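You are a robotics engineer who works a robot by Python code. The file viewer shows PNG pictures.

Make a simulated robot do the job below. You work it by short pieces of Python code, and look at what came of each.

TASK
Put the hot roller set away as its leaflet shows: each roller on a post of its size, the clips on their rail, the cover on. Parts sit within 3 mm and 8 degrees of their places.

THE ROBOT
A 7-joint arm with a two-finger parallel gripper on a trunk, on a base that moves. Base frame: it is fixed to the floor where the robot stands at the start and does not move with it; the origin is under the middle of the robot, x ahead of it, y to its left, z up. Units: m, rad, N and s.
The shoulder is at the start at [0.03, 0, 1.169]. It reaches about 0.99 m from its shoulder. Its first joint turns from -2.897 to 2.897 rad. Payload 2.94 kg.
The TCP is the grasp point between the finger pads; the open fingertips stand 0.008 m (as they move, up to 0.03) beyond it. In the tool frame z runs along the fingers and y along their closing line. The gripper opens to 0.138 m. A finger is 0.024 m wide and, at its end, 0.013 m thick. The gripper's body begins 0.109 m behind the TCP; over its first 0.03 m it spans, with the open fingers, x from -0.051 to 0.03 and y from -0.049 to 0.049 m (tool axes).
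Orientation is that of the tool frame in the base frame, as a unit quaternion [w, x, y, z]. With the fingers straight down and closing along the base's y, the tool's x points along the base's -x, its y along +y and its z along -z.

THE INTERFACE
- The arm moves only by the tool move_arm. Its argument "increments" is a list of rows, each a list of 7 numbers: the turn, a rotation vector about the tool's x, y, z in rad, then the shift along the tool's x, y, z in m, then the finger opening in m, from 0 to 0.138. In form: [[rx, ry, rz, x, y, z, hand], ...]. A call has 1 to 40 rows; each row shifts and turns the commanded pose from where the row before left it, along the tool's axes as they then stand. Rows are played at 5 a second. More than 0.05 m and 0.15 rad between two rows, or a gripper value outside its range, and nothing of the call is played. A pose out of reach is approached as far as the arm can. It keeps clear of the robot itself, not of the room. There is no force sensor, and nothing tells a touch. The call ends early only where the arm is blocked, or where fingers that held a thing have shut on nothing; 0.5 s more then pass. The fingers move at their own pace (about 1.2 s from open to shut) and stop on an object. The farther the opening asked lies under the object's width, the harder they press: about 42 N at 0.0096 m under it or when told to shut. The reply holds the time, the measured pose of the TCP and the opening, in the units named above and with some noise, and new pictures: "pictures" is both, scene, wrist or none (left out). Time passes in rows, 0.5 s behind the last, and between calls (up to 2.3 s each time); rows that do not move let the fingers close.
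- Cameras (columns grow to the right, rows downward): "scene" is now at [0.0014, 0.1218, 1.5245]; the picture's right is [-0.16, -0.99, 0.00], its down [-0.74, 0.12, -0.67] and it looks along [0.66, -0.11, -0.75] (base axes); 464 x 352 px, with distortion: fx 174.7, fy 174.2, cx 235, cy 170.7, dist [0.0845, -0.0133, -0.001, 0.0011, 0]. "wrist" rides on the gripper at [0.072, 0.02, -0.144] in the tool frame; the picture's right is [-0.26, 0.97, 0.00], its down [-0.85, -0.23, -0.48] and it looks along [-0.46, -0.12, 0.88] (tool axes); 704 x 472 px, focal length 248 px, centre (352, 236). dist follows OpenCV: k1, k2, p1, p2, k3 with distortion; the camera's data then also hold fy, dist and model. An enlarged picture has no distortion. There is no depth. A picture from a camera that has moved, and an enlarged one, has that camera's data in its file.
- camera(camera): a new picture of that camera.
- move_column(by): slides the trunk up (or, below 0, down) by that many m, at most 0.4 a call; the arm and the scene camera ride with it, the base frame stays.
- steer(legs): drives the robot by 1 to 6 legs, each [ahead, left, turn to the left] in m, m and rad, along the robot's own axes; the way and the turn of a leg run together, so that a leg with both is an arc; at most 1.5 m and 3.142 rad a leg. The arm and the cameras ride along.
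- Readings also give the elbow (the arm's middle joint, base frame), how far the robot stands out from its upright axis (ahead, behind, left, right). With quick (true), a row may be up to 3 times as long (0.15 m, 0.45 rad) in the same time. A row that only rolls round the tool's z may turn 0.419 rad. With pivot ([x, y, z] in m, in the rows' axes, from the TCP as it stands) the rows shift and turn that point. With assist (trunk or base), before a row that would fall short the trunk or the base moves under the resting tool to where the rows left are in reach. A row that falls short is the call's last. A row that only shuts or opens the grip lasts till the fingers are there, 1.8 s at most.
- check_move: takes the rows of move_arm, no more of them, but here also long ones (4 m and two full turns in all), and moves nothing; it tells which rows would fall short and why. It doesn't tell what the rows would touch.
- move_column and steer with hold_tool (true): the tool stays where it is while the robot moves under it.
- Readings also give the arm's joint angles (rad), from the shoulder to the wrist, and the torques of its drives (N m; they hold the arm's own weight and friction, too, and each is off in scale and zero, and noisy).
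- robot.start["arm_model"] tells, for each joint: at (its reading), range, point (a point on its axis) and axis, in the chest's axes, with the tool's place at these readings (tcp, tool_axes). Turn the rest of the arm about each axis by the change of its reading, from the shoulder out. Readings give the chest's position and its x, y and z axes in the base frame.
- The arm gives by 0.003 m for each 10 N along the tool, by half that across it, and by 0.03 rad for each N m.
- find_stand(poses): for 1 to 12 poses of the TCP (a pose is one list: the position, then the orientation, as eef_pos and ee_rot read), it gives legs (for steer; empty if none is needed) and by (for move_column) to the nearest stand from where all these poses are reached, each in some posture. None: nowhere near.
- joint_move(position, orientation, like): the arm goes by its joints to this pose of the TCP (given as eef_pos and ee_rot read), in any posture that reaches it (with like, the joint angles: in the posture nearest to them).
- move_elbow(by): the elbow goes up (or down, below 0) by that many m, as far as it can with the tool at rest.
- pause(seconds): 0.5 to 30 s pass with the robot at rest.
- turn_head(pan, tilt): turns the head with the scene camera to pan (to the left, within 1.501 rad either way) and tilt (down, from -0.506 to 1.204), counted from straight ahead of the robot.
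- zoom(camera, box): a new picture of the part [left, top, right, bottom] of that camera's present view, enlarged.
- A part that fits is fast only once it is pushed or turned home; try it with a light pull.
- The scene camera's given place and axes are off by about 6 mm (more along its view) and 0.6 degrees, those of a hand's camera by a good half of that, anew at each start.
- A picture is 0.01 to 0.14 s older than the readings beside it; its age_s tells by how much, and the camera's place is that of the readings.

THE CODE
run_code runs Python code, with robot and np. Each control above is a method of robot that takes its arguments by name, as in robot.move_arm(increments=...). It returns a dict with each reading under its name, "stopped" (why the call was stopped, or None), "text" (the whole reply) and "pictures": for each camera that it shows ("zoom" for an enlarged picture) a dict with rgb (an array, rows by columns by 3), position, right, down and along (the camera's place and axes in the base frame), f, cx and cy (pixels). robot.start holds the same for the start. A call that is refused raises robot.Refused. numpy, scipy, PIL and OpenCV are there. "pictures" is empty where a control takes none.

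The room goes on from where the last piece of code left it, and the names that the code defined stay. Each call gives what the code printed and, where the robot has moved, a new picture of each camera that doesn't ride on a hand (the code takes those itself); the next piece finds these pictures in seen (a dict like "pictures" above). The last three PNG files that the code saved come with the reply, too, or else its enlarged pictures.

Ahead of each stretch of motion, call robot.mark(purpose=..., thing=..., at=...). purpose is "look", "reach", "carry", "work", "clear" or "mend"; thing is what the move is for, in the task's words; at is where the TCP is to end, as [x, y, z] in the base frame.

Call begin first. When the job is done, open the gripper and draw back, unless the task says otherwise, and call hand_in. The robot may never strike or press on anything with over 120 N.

Request:
begin()

```text
The code runs in /workdir/runs/start0.
time_s: 0.0
eef_pos: [0.3663, -0.2566, 1.0811]
ee_rot: [0.0, 0.0, 1.0, 0.0]
finger_gap: 0.1382
joint angles: [0.672, 0.213, 0.024, 1.929, -0.005, 1.0, -0.646]
joint torques: [0.16, -11.76, 1.52, -5.6, 0.07, -0.22, -0.14]
elbow: [0.1187, -0.066, 1.5138]
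trunk travel left (down, up): [-0.39, 0.064]
robot x, y, heading: [-0.0024, -0.0021, -0.001]
stands out: [0.418, 0.283, 0.283, 0.349]
chest position: [-0.0, -0.0007, 1.1689]
chest axes: [[1.0, 0.0, 0.0], [0.0, 1.0, 0.0], [0.0, 0.0, 1.0]]
head pan, tilt: [-0.161, 0.841]
at 0 s; pictures: scene
```

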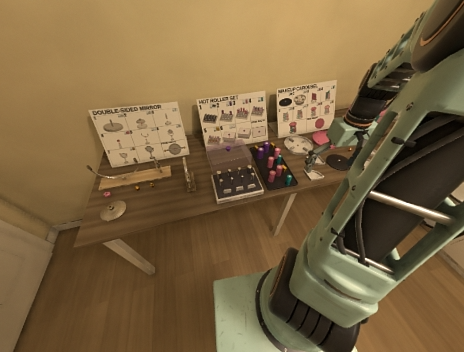

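```python
print(robot.start.keys())
print(robot.start['arm_model'])
from PIL import Image
def save(p,name):
    Image.fromarray(p['rgb']).save(name)
def info(p):
    return {k:v for k,v in p.items() if k!='rgb'}
z1=robot.zoom(camera='scene',box=[190,85,275,150])['pictures']['zoom']
z2=robot.zoom(camera='scene',box=[195,130,305,210])['pictures']['zoom']
print(info(z1),z1['rgb'].shape)
w=robot.camera(camera='wrist')['pictures']['wrist']
print(info(w))
save(z1,'a.png');save(z2,'b.png');save(w,'c.png')
```

```text
dict_keys(['stopped', 'text', 'time_s', 'eef_pos', 'ee_rot', 'finger_gap', 'joint angles', 'joint torques', 'elbow', 'trunk travel left (down, up)', 'robot x, y, heading', 'stands out', 'chest position', 'chest axes', 'head pan, tilt', 'pictures', 'arm_model'])
{'at': [0.67195, 0.21345, 0.02356, 1.92789, -0.00611, 1.00025, -0.6456], 'range': [[-2.86234, 2.86234], [-1.46608, 2.05949], [-2.56563, 2.56563], [0.03491, 2.56563], [-2.86234, 2.86234], [-2.00713, 2.00713], [-3.00197, 3.00197]], 'point': [[0.03, 0.0, -0.14], [0.03, 0.0, 0.0], [0.0479, -0.0142, 0.1055], [0.1163, -0.0676, 0.3446], [0.2063, -0.1356, 0.3129], [0.3662, -0.2562, 0.1844], [0.3662, -0.2562, 0.1144]], 'axis': [[0.0, 0.0, -1.0], [0.6225, 0.7826, 0.0], [0.1658, -0.1319, 0.9773], [0.6043, 0.7967, 0.005], [0.6722, -0.5065, -0.54], [0.6017, 0.7987, -0.0001], [0.0, -0.0001, -1.0]], 'slides': [False, False, False, False, False, False, False], 'tcp': [0.3662, -0.2562, -0.0876], 'tool_axes': [[-1.0, 0.0, 0.0], [0.0, 1.0, -0.0001], [0.0, -0.0001, -1.0]]}
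{'position': array([1.4000e-03, 1.2180e-01, 1.5245e+00]), 'right': array([-0.1602, -0.9871,  0.    ]), 'down': array([-0.7364,  0.1195, -0.6659]), 'along': array([ 0.6573, -0.1067, -0.746 ]), 'f': 960.5, 'cx': 245.7, 'cy': 465.3, 'age_s': 0.033} (354, 464, 3)
{'position': array([ 0.2936, -0.2367,  1.2267]), 'right': array([2.616e-01, 9.652e-01, 2.000e-04]), 'down': array([ 0.8483, -0.23  ,  0.477 ]), 'along': array([ 0.4605, -0.1246, -0.8789]), 'f': 248.0, 'cx': 352.0, 'cy': 236.0, 'age_s': 0.024}
at 0 s; pictures: a.png, b.png, c.png
```

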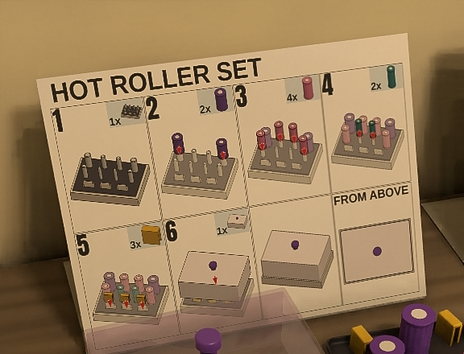

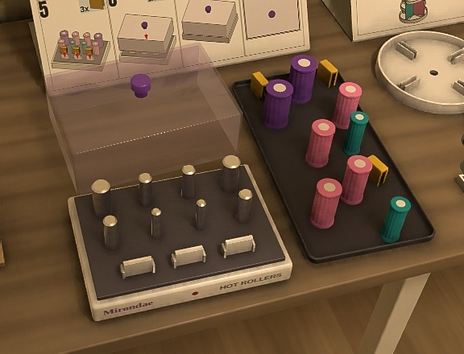

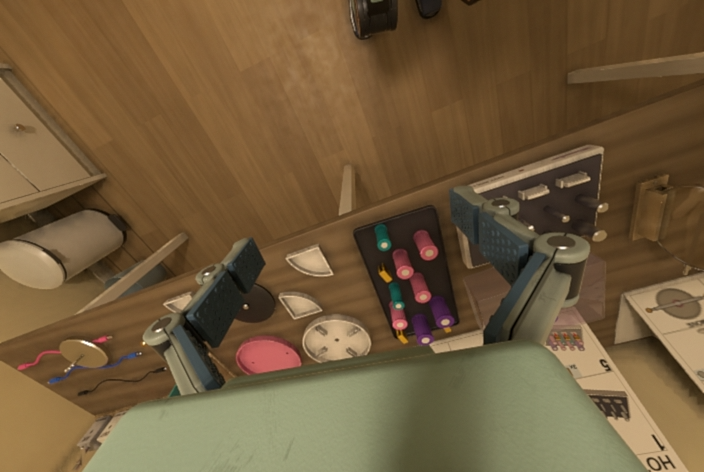

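```python
import cv2
def up(p,s=2):
    return cv2.resize(p['rgb'],None,fx=s,fy=s,interpolation=cv2.INTER_CUBIC)
def sv(a,name): Image.fromarray(a).save(name)
def Z(cam,box): return robot.zoom(camera=cam,box=box)['pictures']['zoom']
a=Z('scene',[196,98,236,128]);b=Z('scene',[230,92,270,122]);c=Z('scene',[200,122,240,152])
sv(up(a),'a.png');sv(up(b),'b.png');sv(up(c),'c.png')
print(info(a))
```

```text
{'position': array([1.4000e-03, 1.2180e-01, 1.5245e+00]), 'right': array([-0.1602, -0.9871,  0.    ]), 'down': array([-0.7364,  0.1195, -0.6659]), 'along': array([ 0.6573, -0.1067, -0.746 ]), 'f': 2042.2, 'cx': 452.0, 'cy': 844.8, 'age_s': 0.033}
at 0 s; pictures: a.png, b.png, c.png
```

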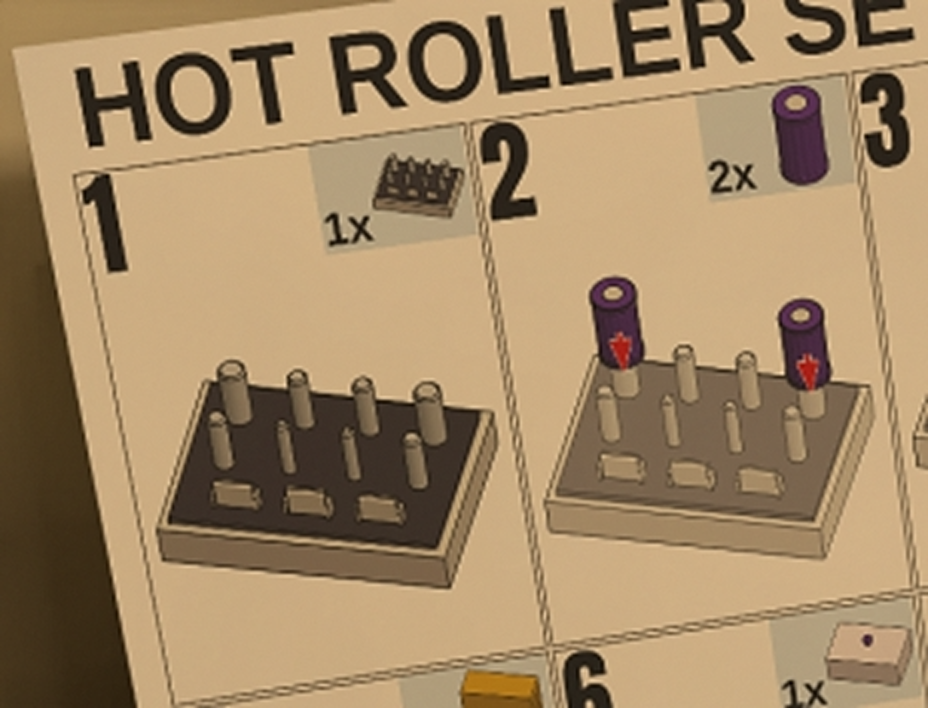

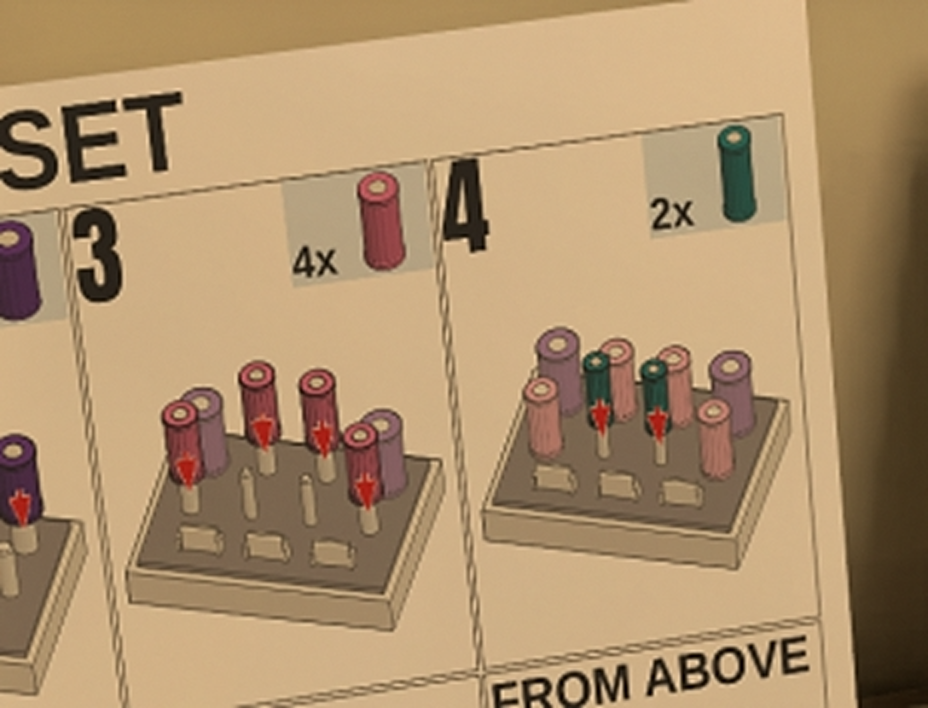

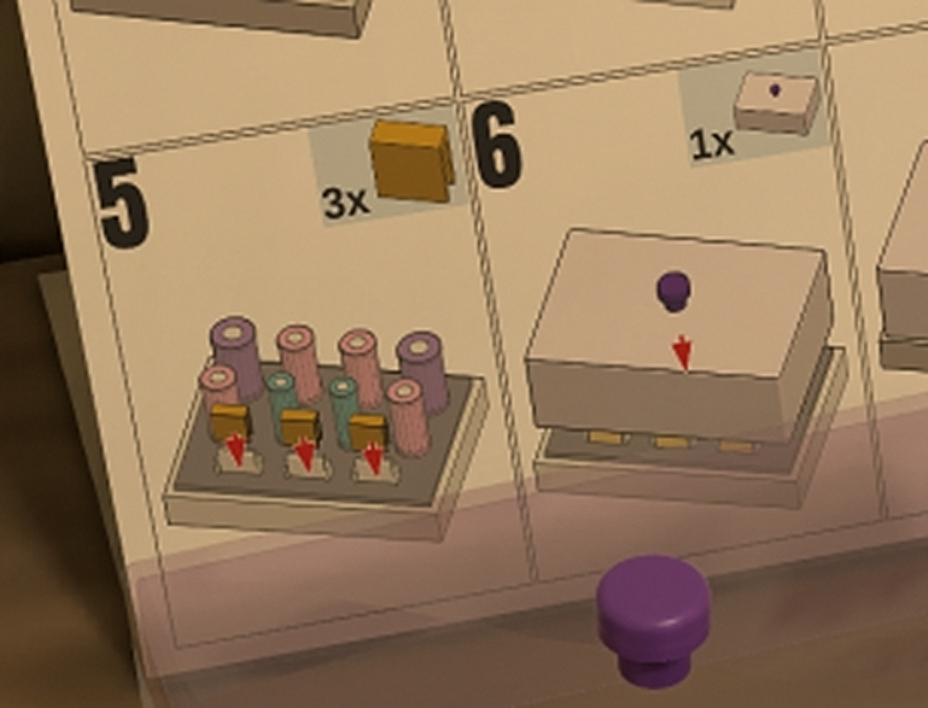

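```python
SB=Z('scene',[207,160,267,206]);ST=Z('scene',[243,138,303,193]);SC=Z('scene',[200,132,260,178])
sv(up(SB,3),'a.png');sv(up(ST,3),'b.png');sv(up(SC,3),'c.png')
for p in (SB,ST,SC):print(info(p),p['rgb'].shape)
```

```text
{'position': array([1.4000e-03, 1.2180e-01, 1.5245e+00]), 'right': array([-0.1602, -0.9871,  0.    ]), 'down': array([-0.7364,  0.1195, -0.6659]), 'along': array([ 0.6573, -0.1067, -0.746 ]), 'f': 1345.1, 'cx': 216.8, 'cy': 82.5, 'age_s': 0.033} (354, 464, 3)
{'position': array([1.4000e-03, 1.2180e-01, 1.5245e+00]), 'right': array([-0.1602, -0.9871,  0.    ]), 'down': array([-0.7364,  0.1195, -0.6659]), 'along': array([ 0.6573, -0.1067, -0.746 ]), 'f': 1126.6, 'cx': -10.2, 'cy': 210.5, 'age_s': 0.033} (354, 464, 3)
{'position': array([1.4000e-03, 1.2180e-01, 1.5245e+00]), 'right': array([-0.1602, -0.9871,  0.    ]), 'down': array([-0.7364,  0.1195, -0.6659]), 'along': array([ 0.6573, -0.1067, -0.746 ]), 'f': 1349.7, 'cx': 270.3, 'cy': 298.1, 'age_s': 0.033} (354, 464, 3)
at 0 s; pictures: a.png, b.png, c.png
```

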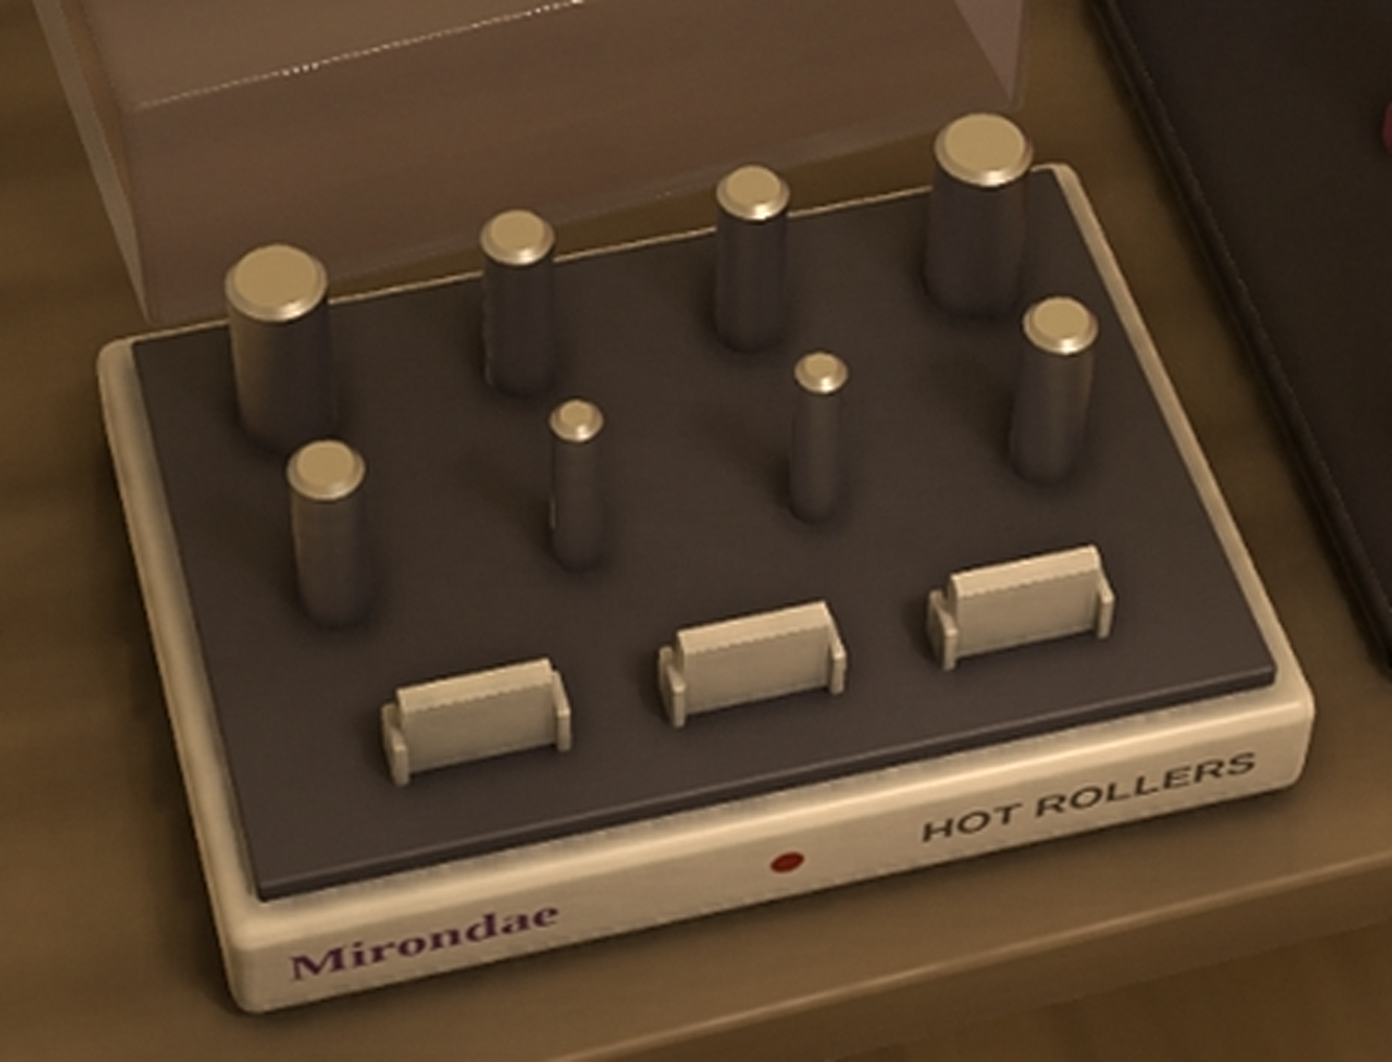

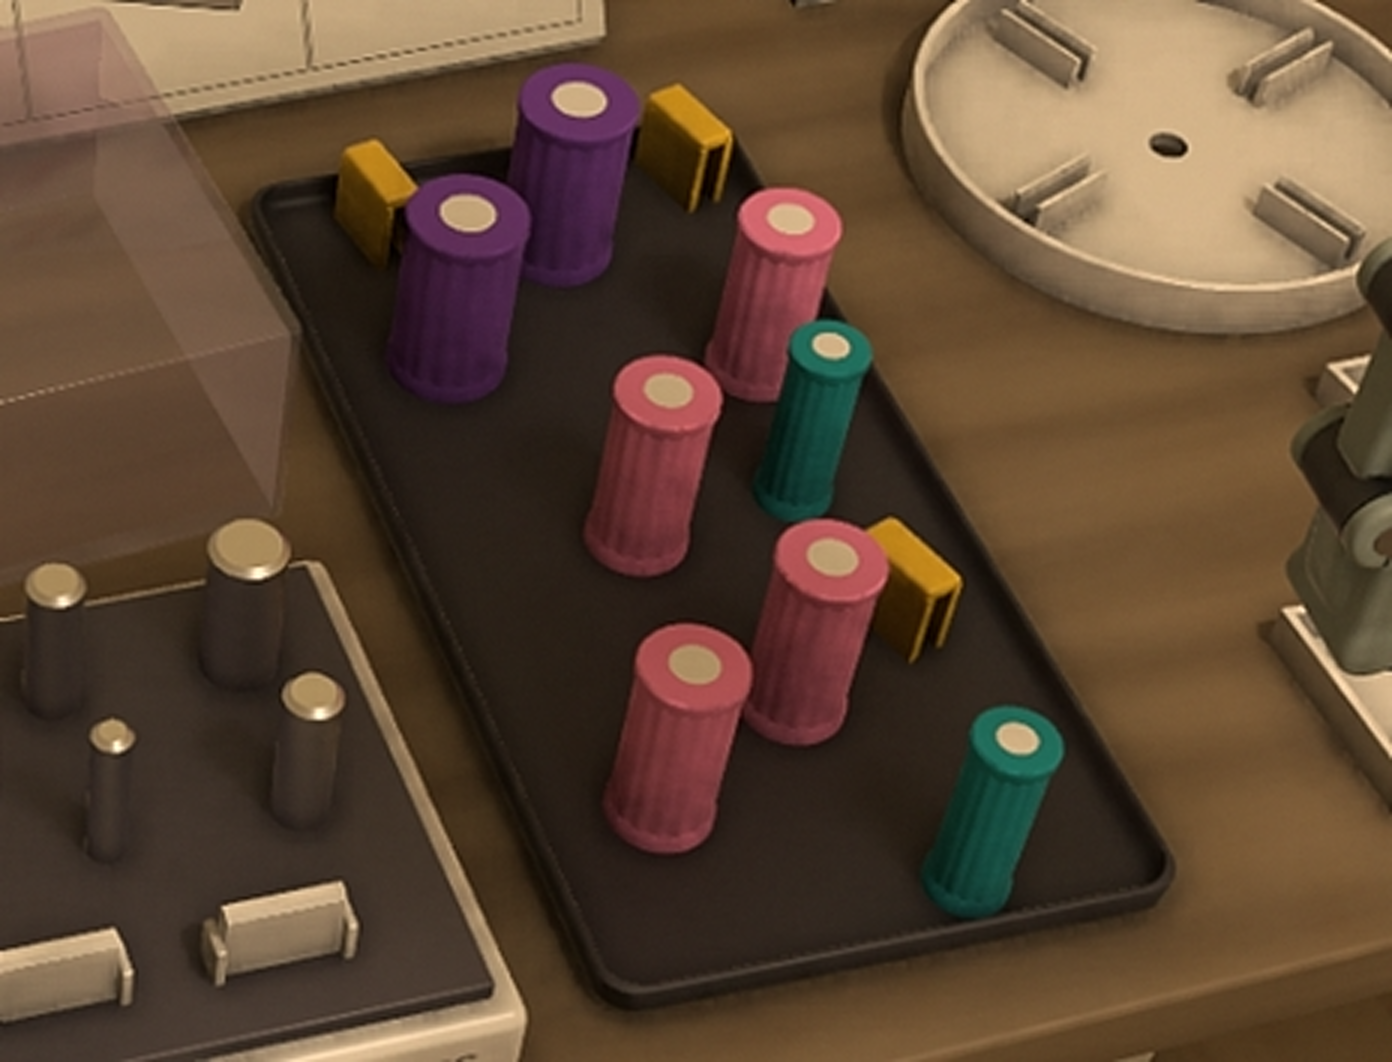

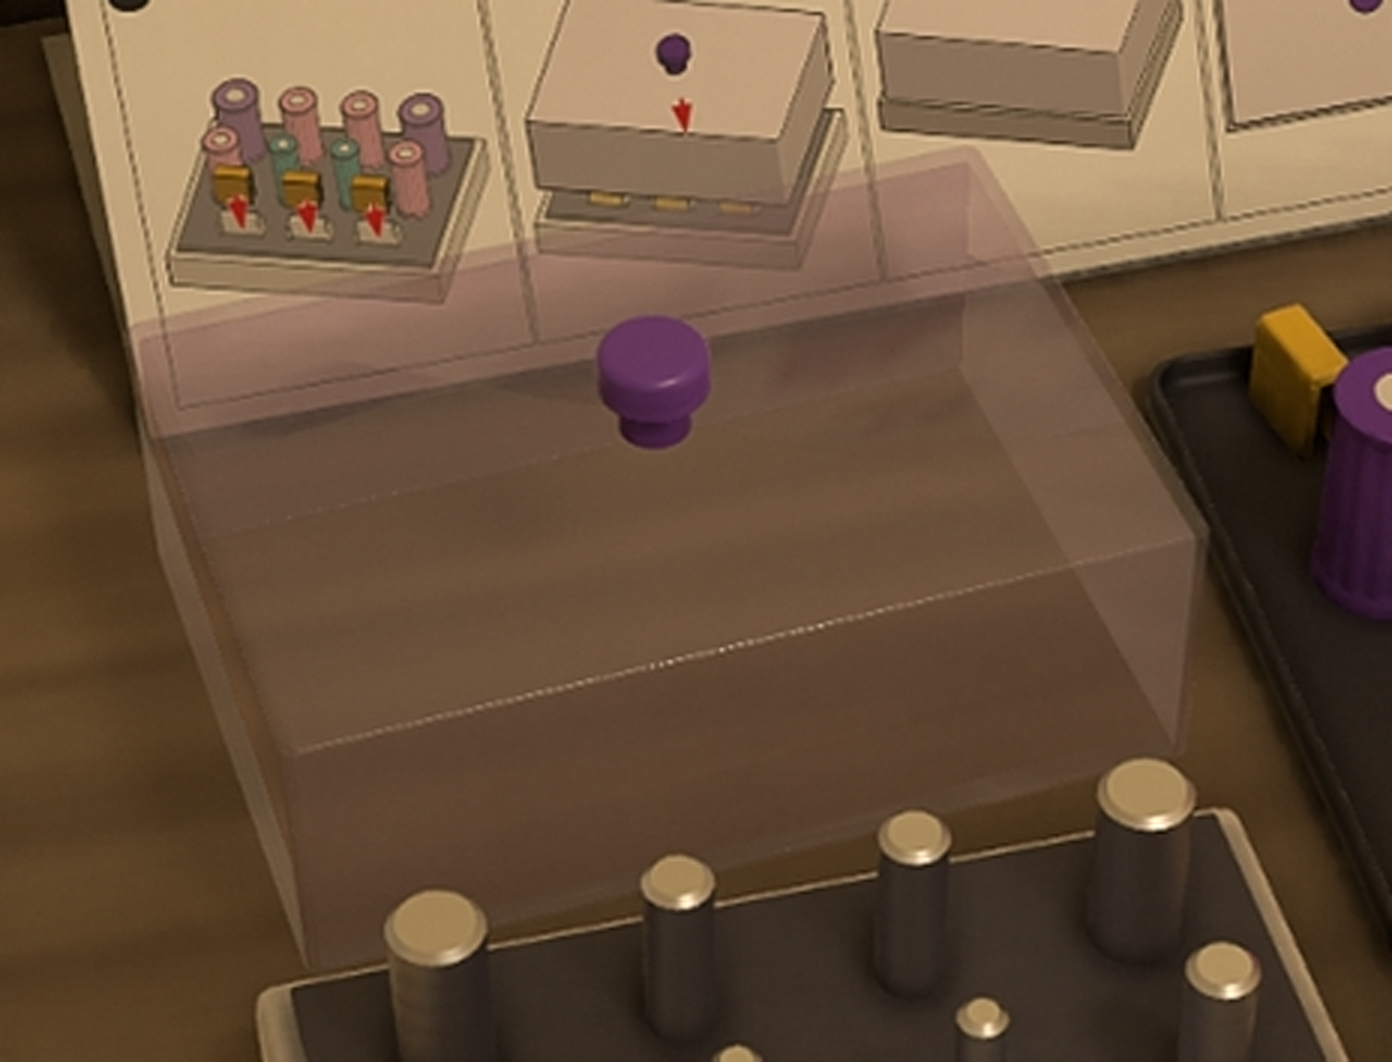

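```python
WT=Z('wrist',[340,200,480,355]);WB=Z('wrist',[480,135,620,255])
sv(up(WT,2),'a.png');sv(up(WB,2),'b.png')
for p in (WT,WB):print(info(p),p['rgb'].shape)
r=robot.camera(camera='wrist');print({k:v for k,v in r.items() if k!='pictures'})
```

```text
{'position': array([ 0.2936, -0.2367,  1.2267]), 'right': array([2.616e-01, 9.652e-01, 2.000e-04]), 'down': array([ 0.8483, -0.23  ,  0.477 ]), 'along': array([ 0.4605, -0.1246, -0.8789]), 'f': 755.1, 'cx': 175.4, 'cy': 109.6, 'age_s': 0.024} (472, 704, 3)
{'position': array([ 0.2936, -0.2367,  1.2267]), 'right': array([2.616e-01, 9.652e-01, 2.000e-04]), 'down': array([ 0.8483, -0.23  ,  0.477 ]), 'along': array([ 0.4605, -0.1246, -0.8789]), 'f': 975.3, 'cx': -426.8, 'cy': 397.3, 'age_s': 0.024} (472, 704, 3)
{'stopped': None, 'text': 'taken', 'taken': ''}
at 0 s; pictures: a.png, b.png
```

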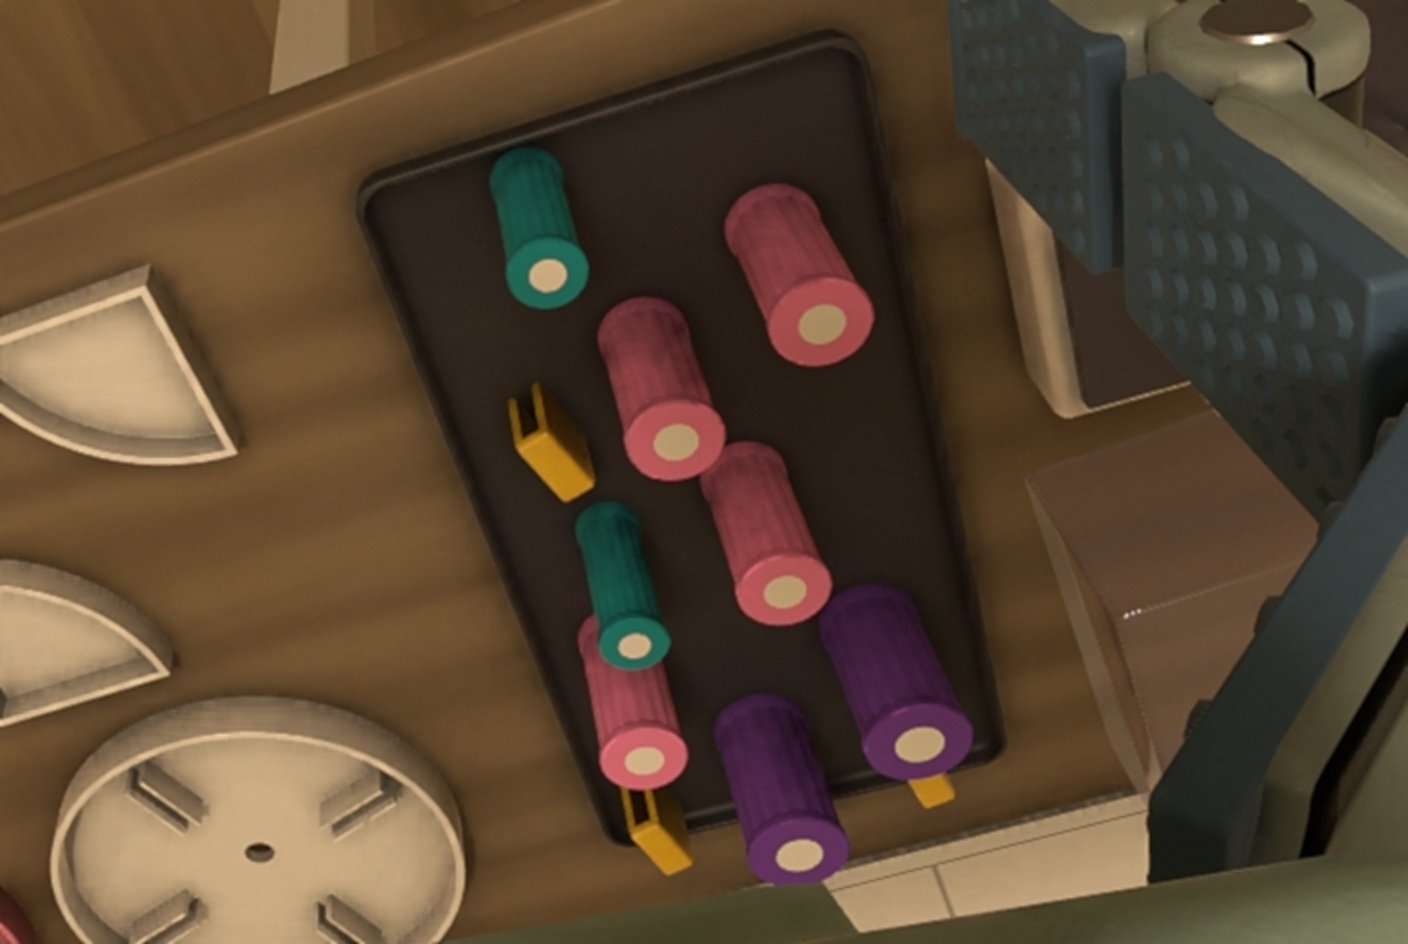

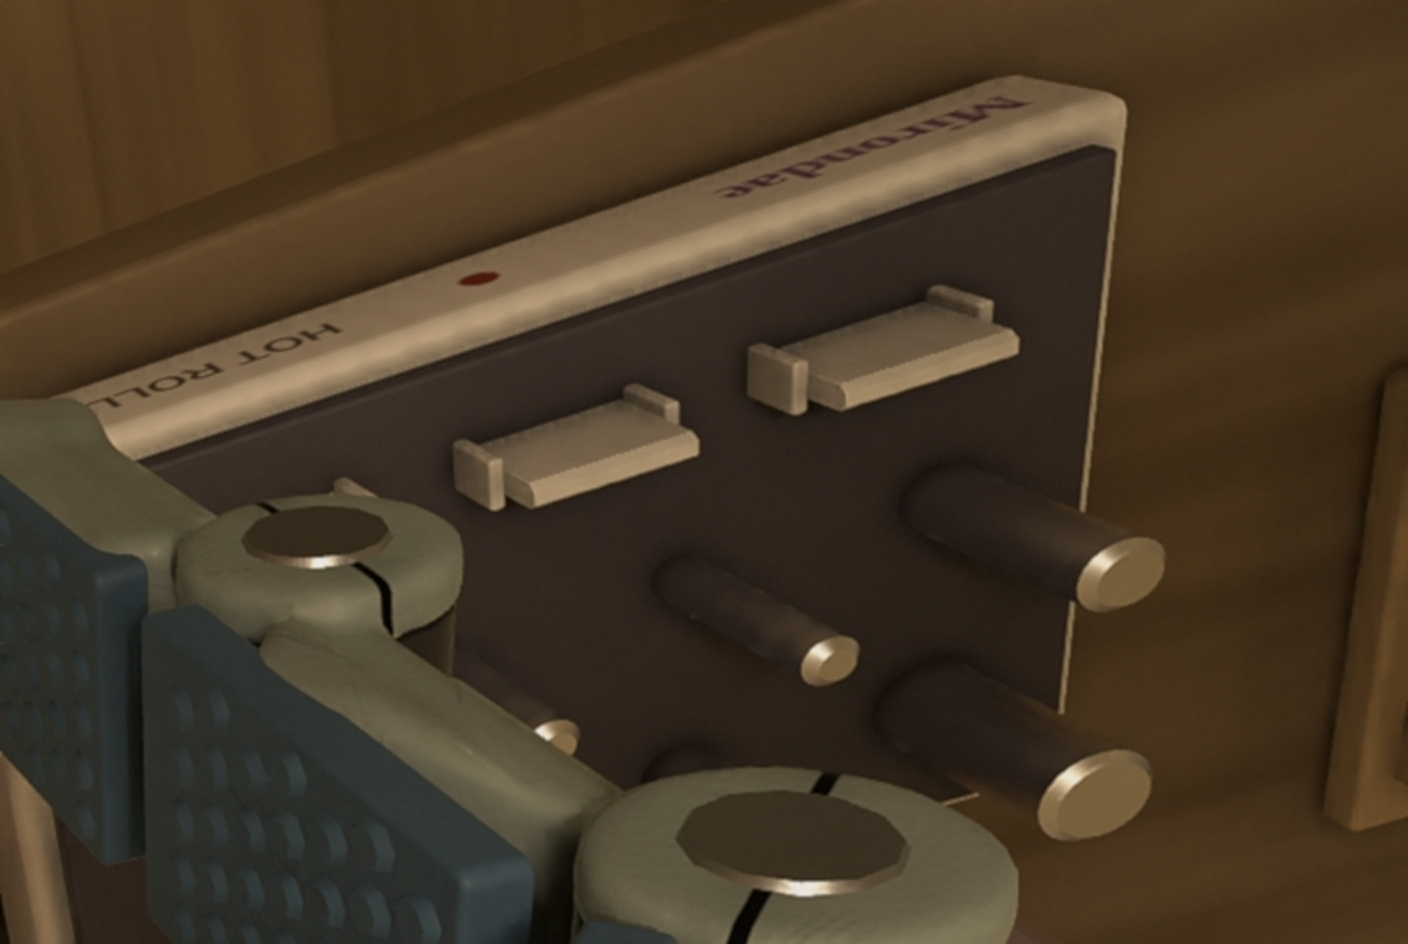

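```python
from scipy.spatial.transform import Rotation as Rot
from scipy.optimize import least_squares
np.set_printoptions(precision=4,suppress=True,linewidth=160)
def ray(p,u,v,s=1):
    d=p['along']+p['right']*((u/s-p['cx'])/p['f'])+p['down']*((v/s-p['cy'])/p['f'])
    return np.array(p['position']),d/np.linalg.norm(d)
def tri(rs):
    A=sum(np.eye(3)-np.outer(d,d) for o,d in rs);b=sum((np.eye(3)-np.outer(d,d))@o for o,d in rs)
    X=np.linalg.solve(A,b);return X,[float(np.linalg.norm(np.cross(X-o,d)).round(4)) for o,d in rs]
def onz(p,u,v,z,s=1):
    o,d=ray(p,u,v,s);return o+d*(z-o[2])/d[2]
def proj(p,X,s=1):
    q=np.asarray(X)-p['position'];z=q@p['along']
    return np.stack([(q@p['right']/z*p['f']+p['cx'])*s,(q@p['down']/z*p['f']+p['cy'])*s],-1)
sc={'V1':(467,212),'V2':(579,99),'P4':(789,218),'G2':(831,345),'P3':(668,390),'P2':(832,557),'P1':(694,664),'G1':(1017,738)}
wr={'V1':(919,744),'V2':(799,854),'P4':(644,760),'G2':(634,645),'P3':(785,591),'P2':(675,441),'P1':(821,324),'G1':(547,275)}
for k in sc: print(k,*tri([ray(ST,*sc[k],3),ray(WT,*wr[k],2)]))
print('hole',*tri([ray(ST,1168,145,3),ray(WT,259,852,2)]))
for k,a,b in [('F0',(326,466),(1124,573)),('F1',(576,416),(832,660)),('B0',(277,279),(1098,794)),('led',(787,862),(478,279)),('deckFL',(259,886),(1114,152))]:
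    print(k,*tri([ray(SB,*a,3),ray(WB,*b,2)]))
```

```text
V1 [ 0.7464 -0.1521  0.8458] [0.0021, 0.0021]
V2 [ 0.791  -0.2     0.8471] [0.002, 0.002]
P4 [ 0.7267 -0.2469  0.8474] [0.0023, 0.0023]
G2 [ 0.6713 -0.2409  0.8476] [0.0025, 0.0025]
P3 [ 0.6617 -0.1888  0.8467] [0.0025, 0.0025]
P2 [ 0.5922 -0.2141  0.8457] [0.0027, 0.0027]
P1 [ 0.5616 -0.1651  0.8445] [0.0029, 0.0029]
G1 [ 0.5234 -0.2409  0.8444] [0.0031, 0.0031]
hole [ 0.8016 -0.4144  0.7919] [0.0028, 0.0028]
F0 [0.5362 0.1043 0.8639] [0.0018, 0.0018]
F1 [0.5411 0.0506 0.8642] [0.0019, 0.0019]
B0 [0.5893 0.1092 0.8642] [0.0016, 0.0016]
led [0.469  0.0174 0.7952] [0.0027, 0.0027]
deckFL [0.4677 0.1289 0.8152] [0.0025, 0.0025]
at 0 s; pictures: none, as the robot has not moved
```

```python
S0=robot.camera(camera='scene')['pictures']['scene'];print(info(S0))
SF=Z('scene',[150,170,370,340]);sv(up(SF,2),'a.png')
q0=[0,0,1,0]
poses=[[0.80,-0.2,0.86]+q0,[0.80,-0.2,0.96]+q0,[0.83,-0.25,0.82]+q0,[0.83,-0.25,0.95]+q0,[0.5,0.08,0.86]+q0,[0.5,-0.05,0.86]+q0,[0.72,0.02,1.02]+q0]
print(robot.find_stand(poses=poses))
for n,(u,v) in dict(clipA=(378,172),clipB=(690,118),clipC=(915,558)).items(): print(n,onz(ST,u,v,0.812,3))
for n,(u,v) in dict(cBL=(130,328),cBR=(975,145),cFR=(1208,535),cFL=(288,755)).items(): print(n,onz(SC,u,v,0.858,3))
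for n,(u,v) in dict(bFL=(308,970),bFR=(1182,750)).items(): print(n,onz(SC,u,v,0.78,3))
print('knob',onz(SC,654,352,0.885,3))
print('leaflet',onz(ST,604,38,0.78,3),onz(ST,200,112,0.78,3))
```

```text
{'position': array([0.0014, 0.1218, 1.5245]), 'right': array([-0.1602, -0.9871,  0.    ]), 'down': array([-0.7364,  0.1195, -0.6659]), 'along': array([ 0.6573, -0.1067, -0.746 ]), 'f': 174.7, 'cx': 235.0, 'cy': 170.7, 'fy': 174.2, 'dist': array([ 0.0845, -0.0133, -0.001 ,  0.0011,  0.    ]), 'model': 'radial', 'age_s': 0.033}
{'stopped': None, 'text': 'legs: [[0.225, -0.225, 0.0]]\nby: 0.0', 'legs': [[0.225, -0.225, 0.0]], 'by': 0.0, 'pictures': {}}
clipA [ 0.8037 -0.1416  0.812 ]
clipB [ 0.8136 -0.2487  0.812 ]
clipC [ 0.6136 -0.2536  0.812 ]
cBL [0.8051 0.1653 0.858 ]
cBR [ 0.8437 -0.0589  0.858 ]
cFR [ 0.6873 -0.0859  0.858 ]
cFL [0.6497 0.1372 0.858 ]
bFL [0.6526 0.1396 0.78  ]
bFR [ 0.6908 -0.0858  0.78  ]
knob [0.7434 0.0396 0.885 ]
leaflet [ 0.8968 -0.2487  0.78  ] [ 0.88   -0.1008  0.78  ]
at 0 s; pictures: scene, a.png
```

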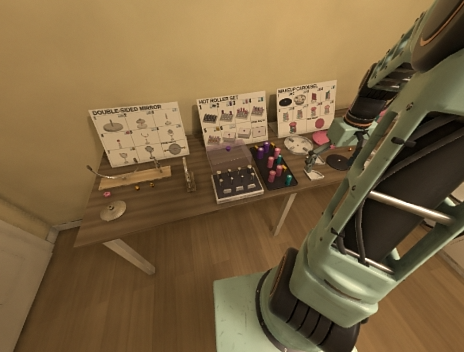

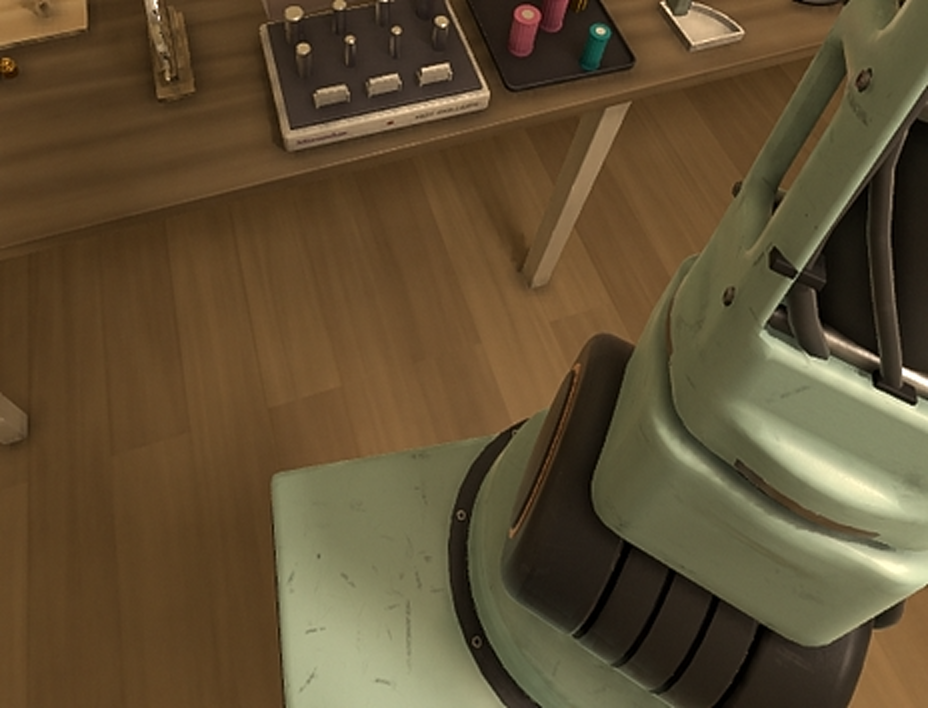

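```python
print('leg',onz(SF,537,285,0,2),'edge',onz(SF,10,243,0.78,2),onz(SF,600,93,0.78,2))
robot.mark(purpose='reach',thing='large purple roller',at=[0.531,-0.287,1.081])
r=robot.steer(legs=[[0.165,-0.03,0.0]])
print(r['text'])
w=robot.camera(camera='wrist')['pictures']['wrist'];print(info(w));sv(up(w,2),'a.png')
```

```text
leg [ 0.5439 -0.3202  0.    ] edge [0.3948 0.4259 0.78  ] [ 0.4765 -0.2394  0.78  ]
time_s: 1.3
eef_pos: [0.5354, -0.2868, 1.0821]
ee_rot: [-0.003, 0.0, 1.0, 0.0]
finger_gap: 0.1382
joint angles: [0.672, 0.216, 0.024, 1.925, -0.007, 1.004, -0.644]
joint torques: [0.05, -12.09, 1.1, -6.24, 0.03, 0.06, -0.05]
elbow: [0.2883, -0.0972, 1.5149]
trunk travel left (down, up): [-0.39, 0.064]
robot x, y, heading: [0.1626, -0.031, -0.001]
stands out: [0.421, 0.283, 0.283, 0.349]
chest position: [0.1686, -0.0303, 1.1696]
chest axes: [[1.0, 0.0, -0.0023], [0.0, 1.0, 0.0002], [0.0023, -0.0002, 1.0]]
head pan, tilt: [-0.161, 0.843]
{'position': array([ 0.4638, -0.2672,  1.2258]), 'right': array([ 0.2625,  0.9649, -0.0011]), 'down': array([ 0.8509, -0.231 ,  0.4718]), 'along': array([ 0.455 , -0.1248, -0.8817]), 'f': 248.0, 'cx': 352.0, 'cy': 236.0, 'age_s': 0.052}
at 1 s; pictures: scene, a.png
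```

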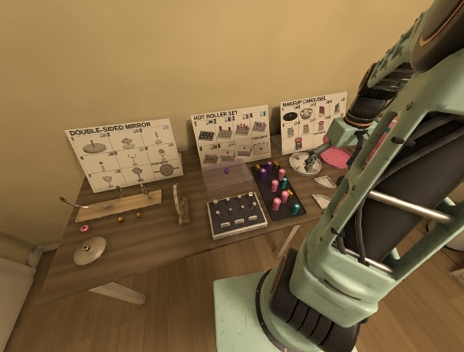

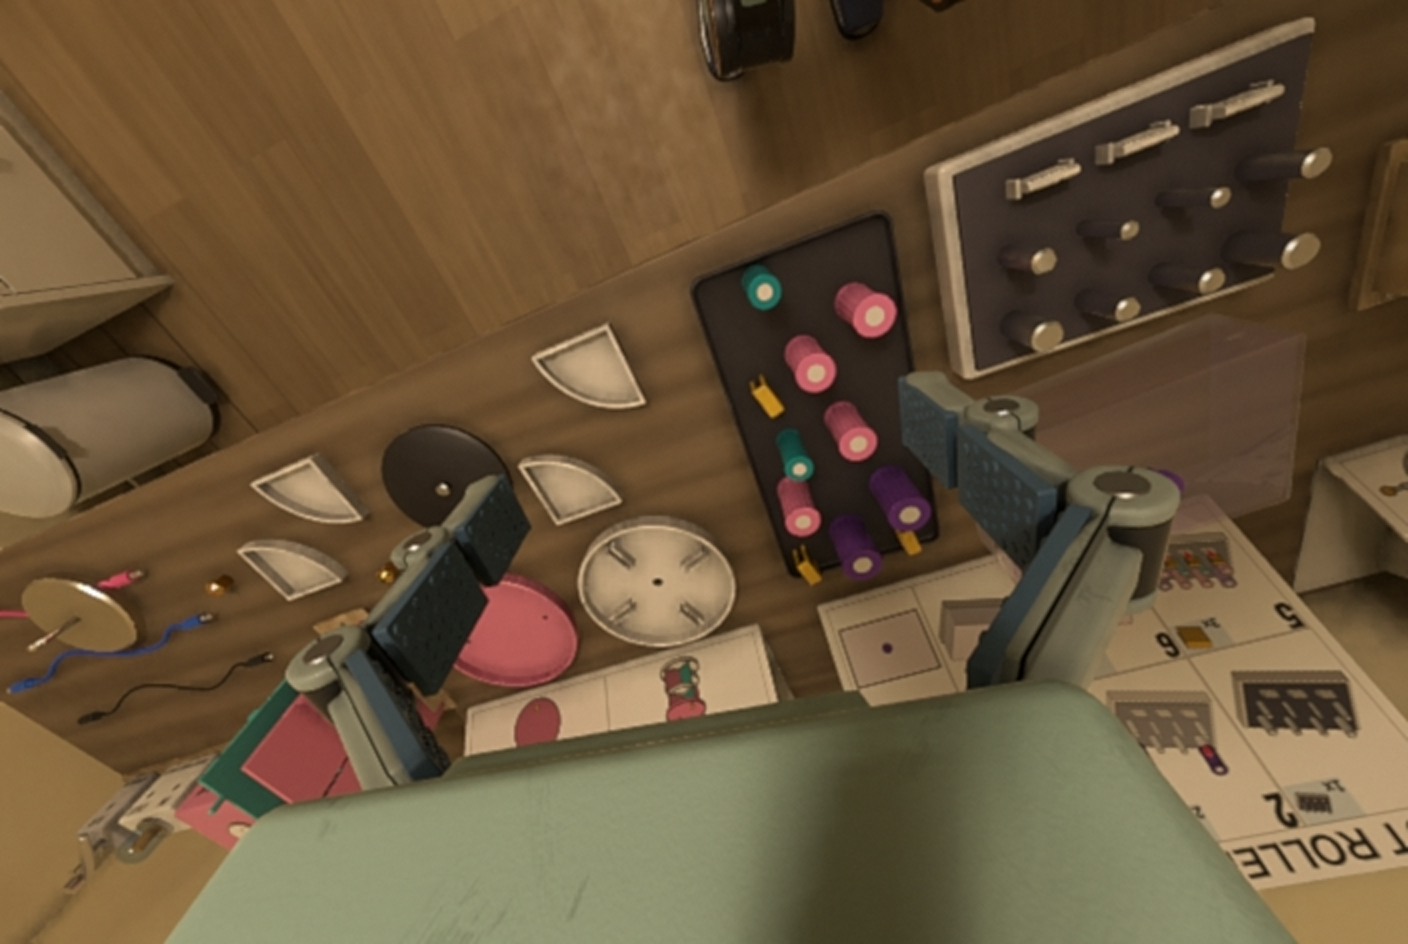

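```python
SB1=Z('scene',[203,186,273,242]);ST1=Z('scene',[246,155,312,224]);SC1=Z('scene',[196,152,266,206])
WT1=Z('wrist',[335,120,480,300]);WB1=Z('wrist',[455,5,675,195])
for p in (SB1,ST1,SC1,WT1,WB1):print(info(p))
sv(up(SB1,3),'a.png');sv(up(ST1,3),'b.png');sv(up(WB1,2),'c.png')
```

```text
{'position': array([0.1709, 0.0916, 1.5245]), 'right': array([-0.1601, -0.9871,  0.0002]), 'down': array([-0.738 ,  0.1196, -0.6641]), 'along': array([ 0.6555, -0.1065, -0.7476]), 'f': 1118.7, 'cx': 213.1, 'cy': -97.9, 'age_s': 0.028}
{'position': array([0.1709, 0.0916, 1.5245]), 'right': array([-0.1601, -0.9871,  0.0002]), 'down': array([-0.738 ,  0.1196, -0.6641]), 'along': array([ 0.6555, -0.1065, -0.7476]), 'f': 899.8, 'cx': 9.1, 'cy': 80.9, 'age_s': 0.028}
{'position': array([0.1709, 0.0916, 1.5245]), 'right': array([-0.1601, -0.9871,  0.0002]), 'down': array([-0.738 ,  0.1196, -0.6641]), 'along': array([ 0.6555, -0.1065, -0.7476]), 'f': 1146.3, 'cx': 257.8, 'cy': 122.7, 'age_s': 0.028}
{'position': array([ 0.4638, -0.2672,  1.2258]), 'right': array([ 0.2625,  0.9649, -0.0011]), 'down': array([ 0.8509, -0.231 ,  0.4718]), 'along': array([ 0.455 , -0.1248, -0.8817]), 'f': 650.2, 'cx': 206.5, 'cy': 304.2, 'age_s': 0.052}
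{'position': array([ 0.4638, -0.2672,  1.2258]), 'right': array([ 0.2625,  0.9649, -0.0011]), 'down': array([ 0.8509, -0.231 ,  0.4718]), 'along': array([ 0.455 , -0.1248, -0.8817]), 'f': 616.0, 'cx': -170.4, 'cy': 573.9, 'age_s': 0.052}
at 1 s; pictures: a.png, b.png, c.png
```

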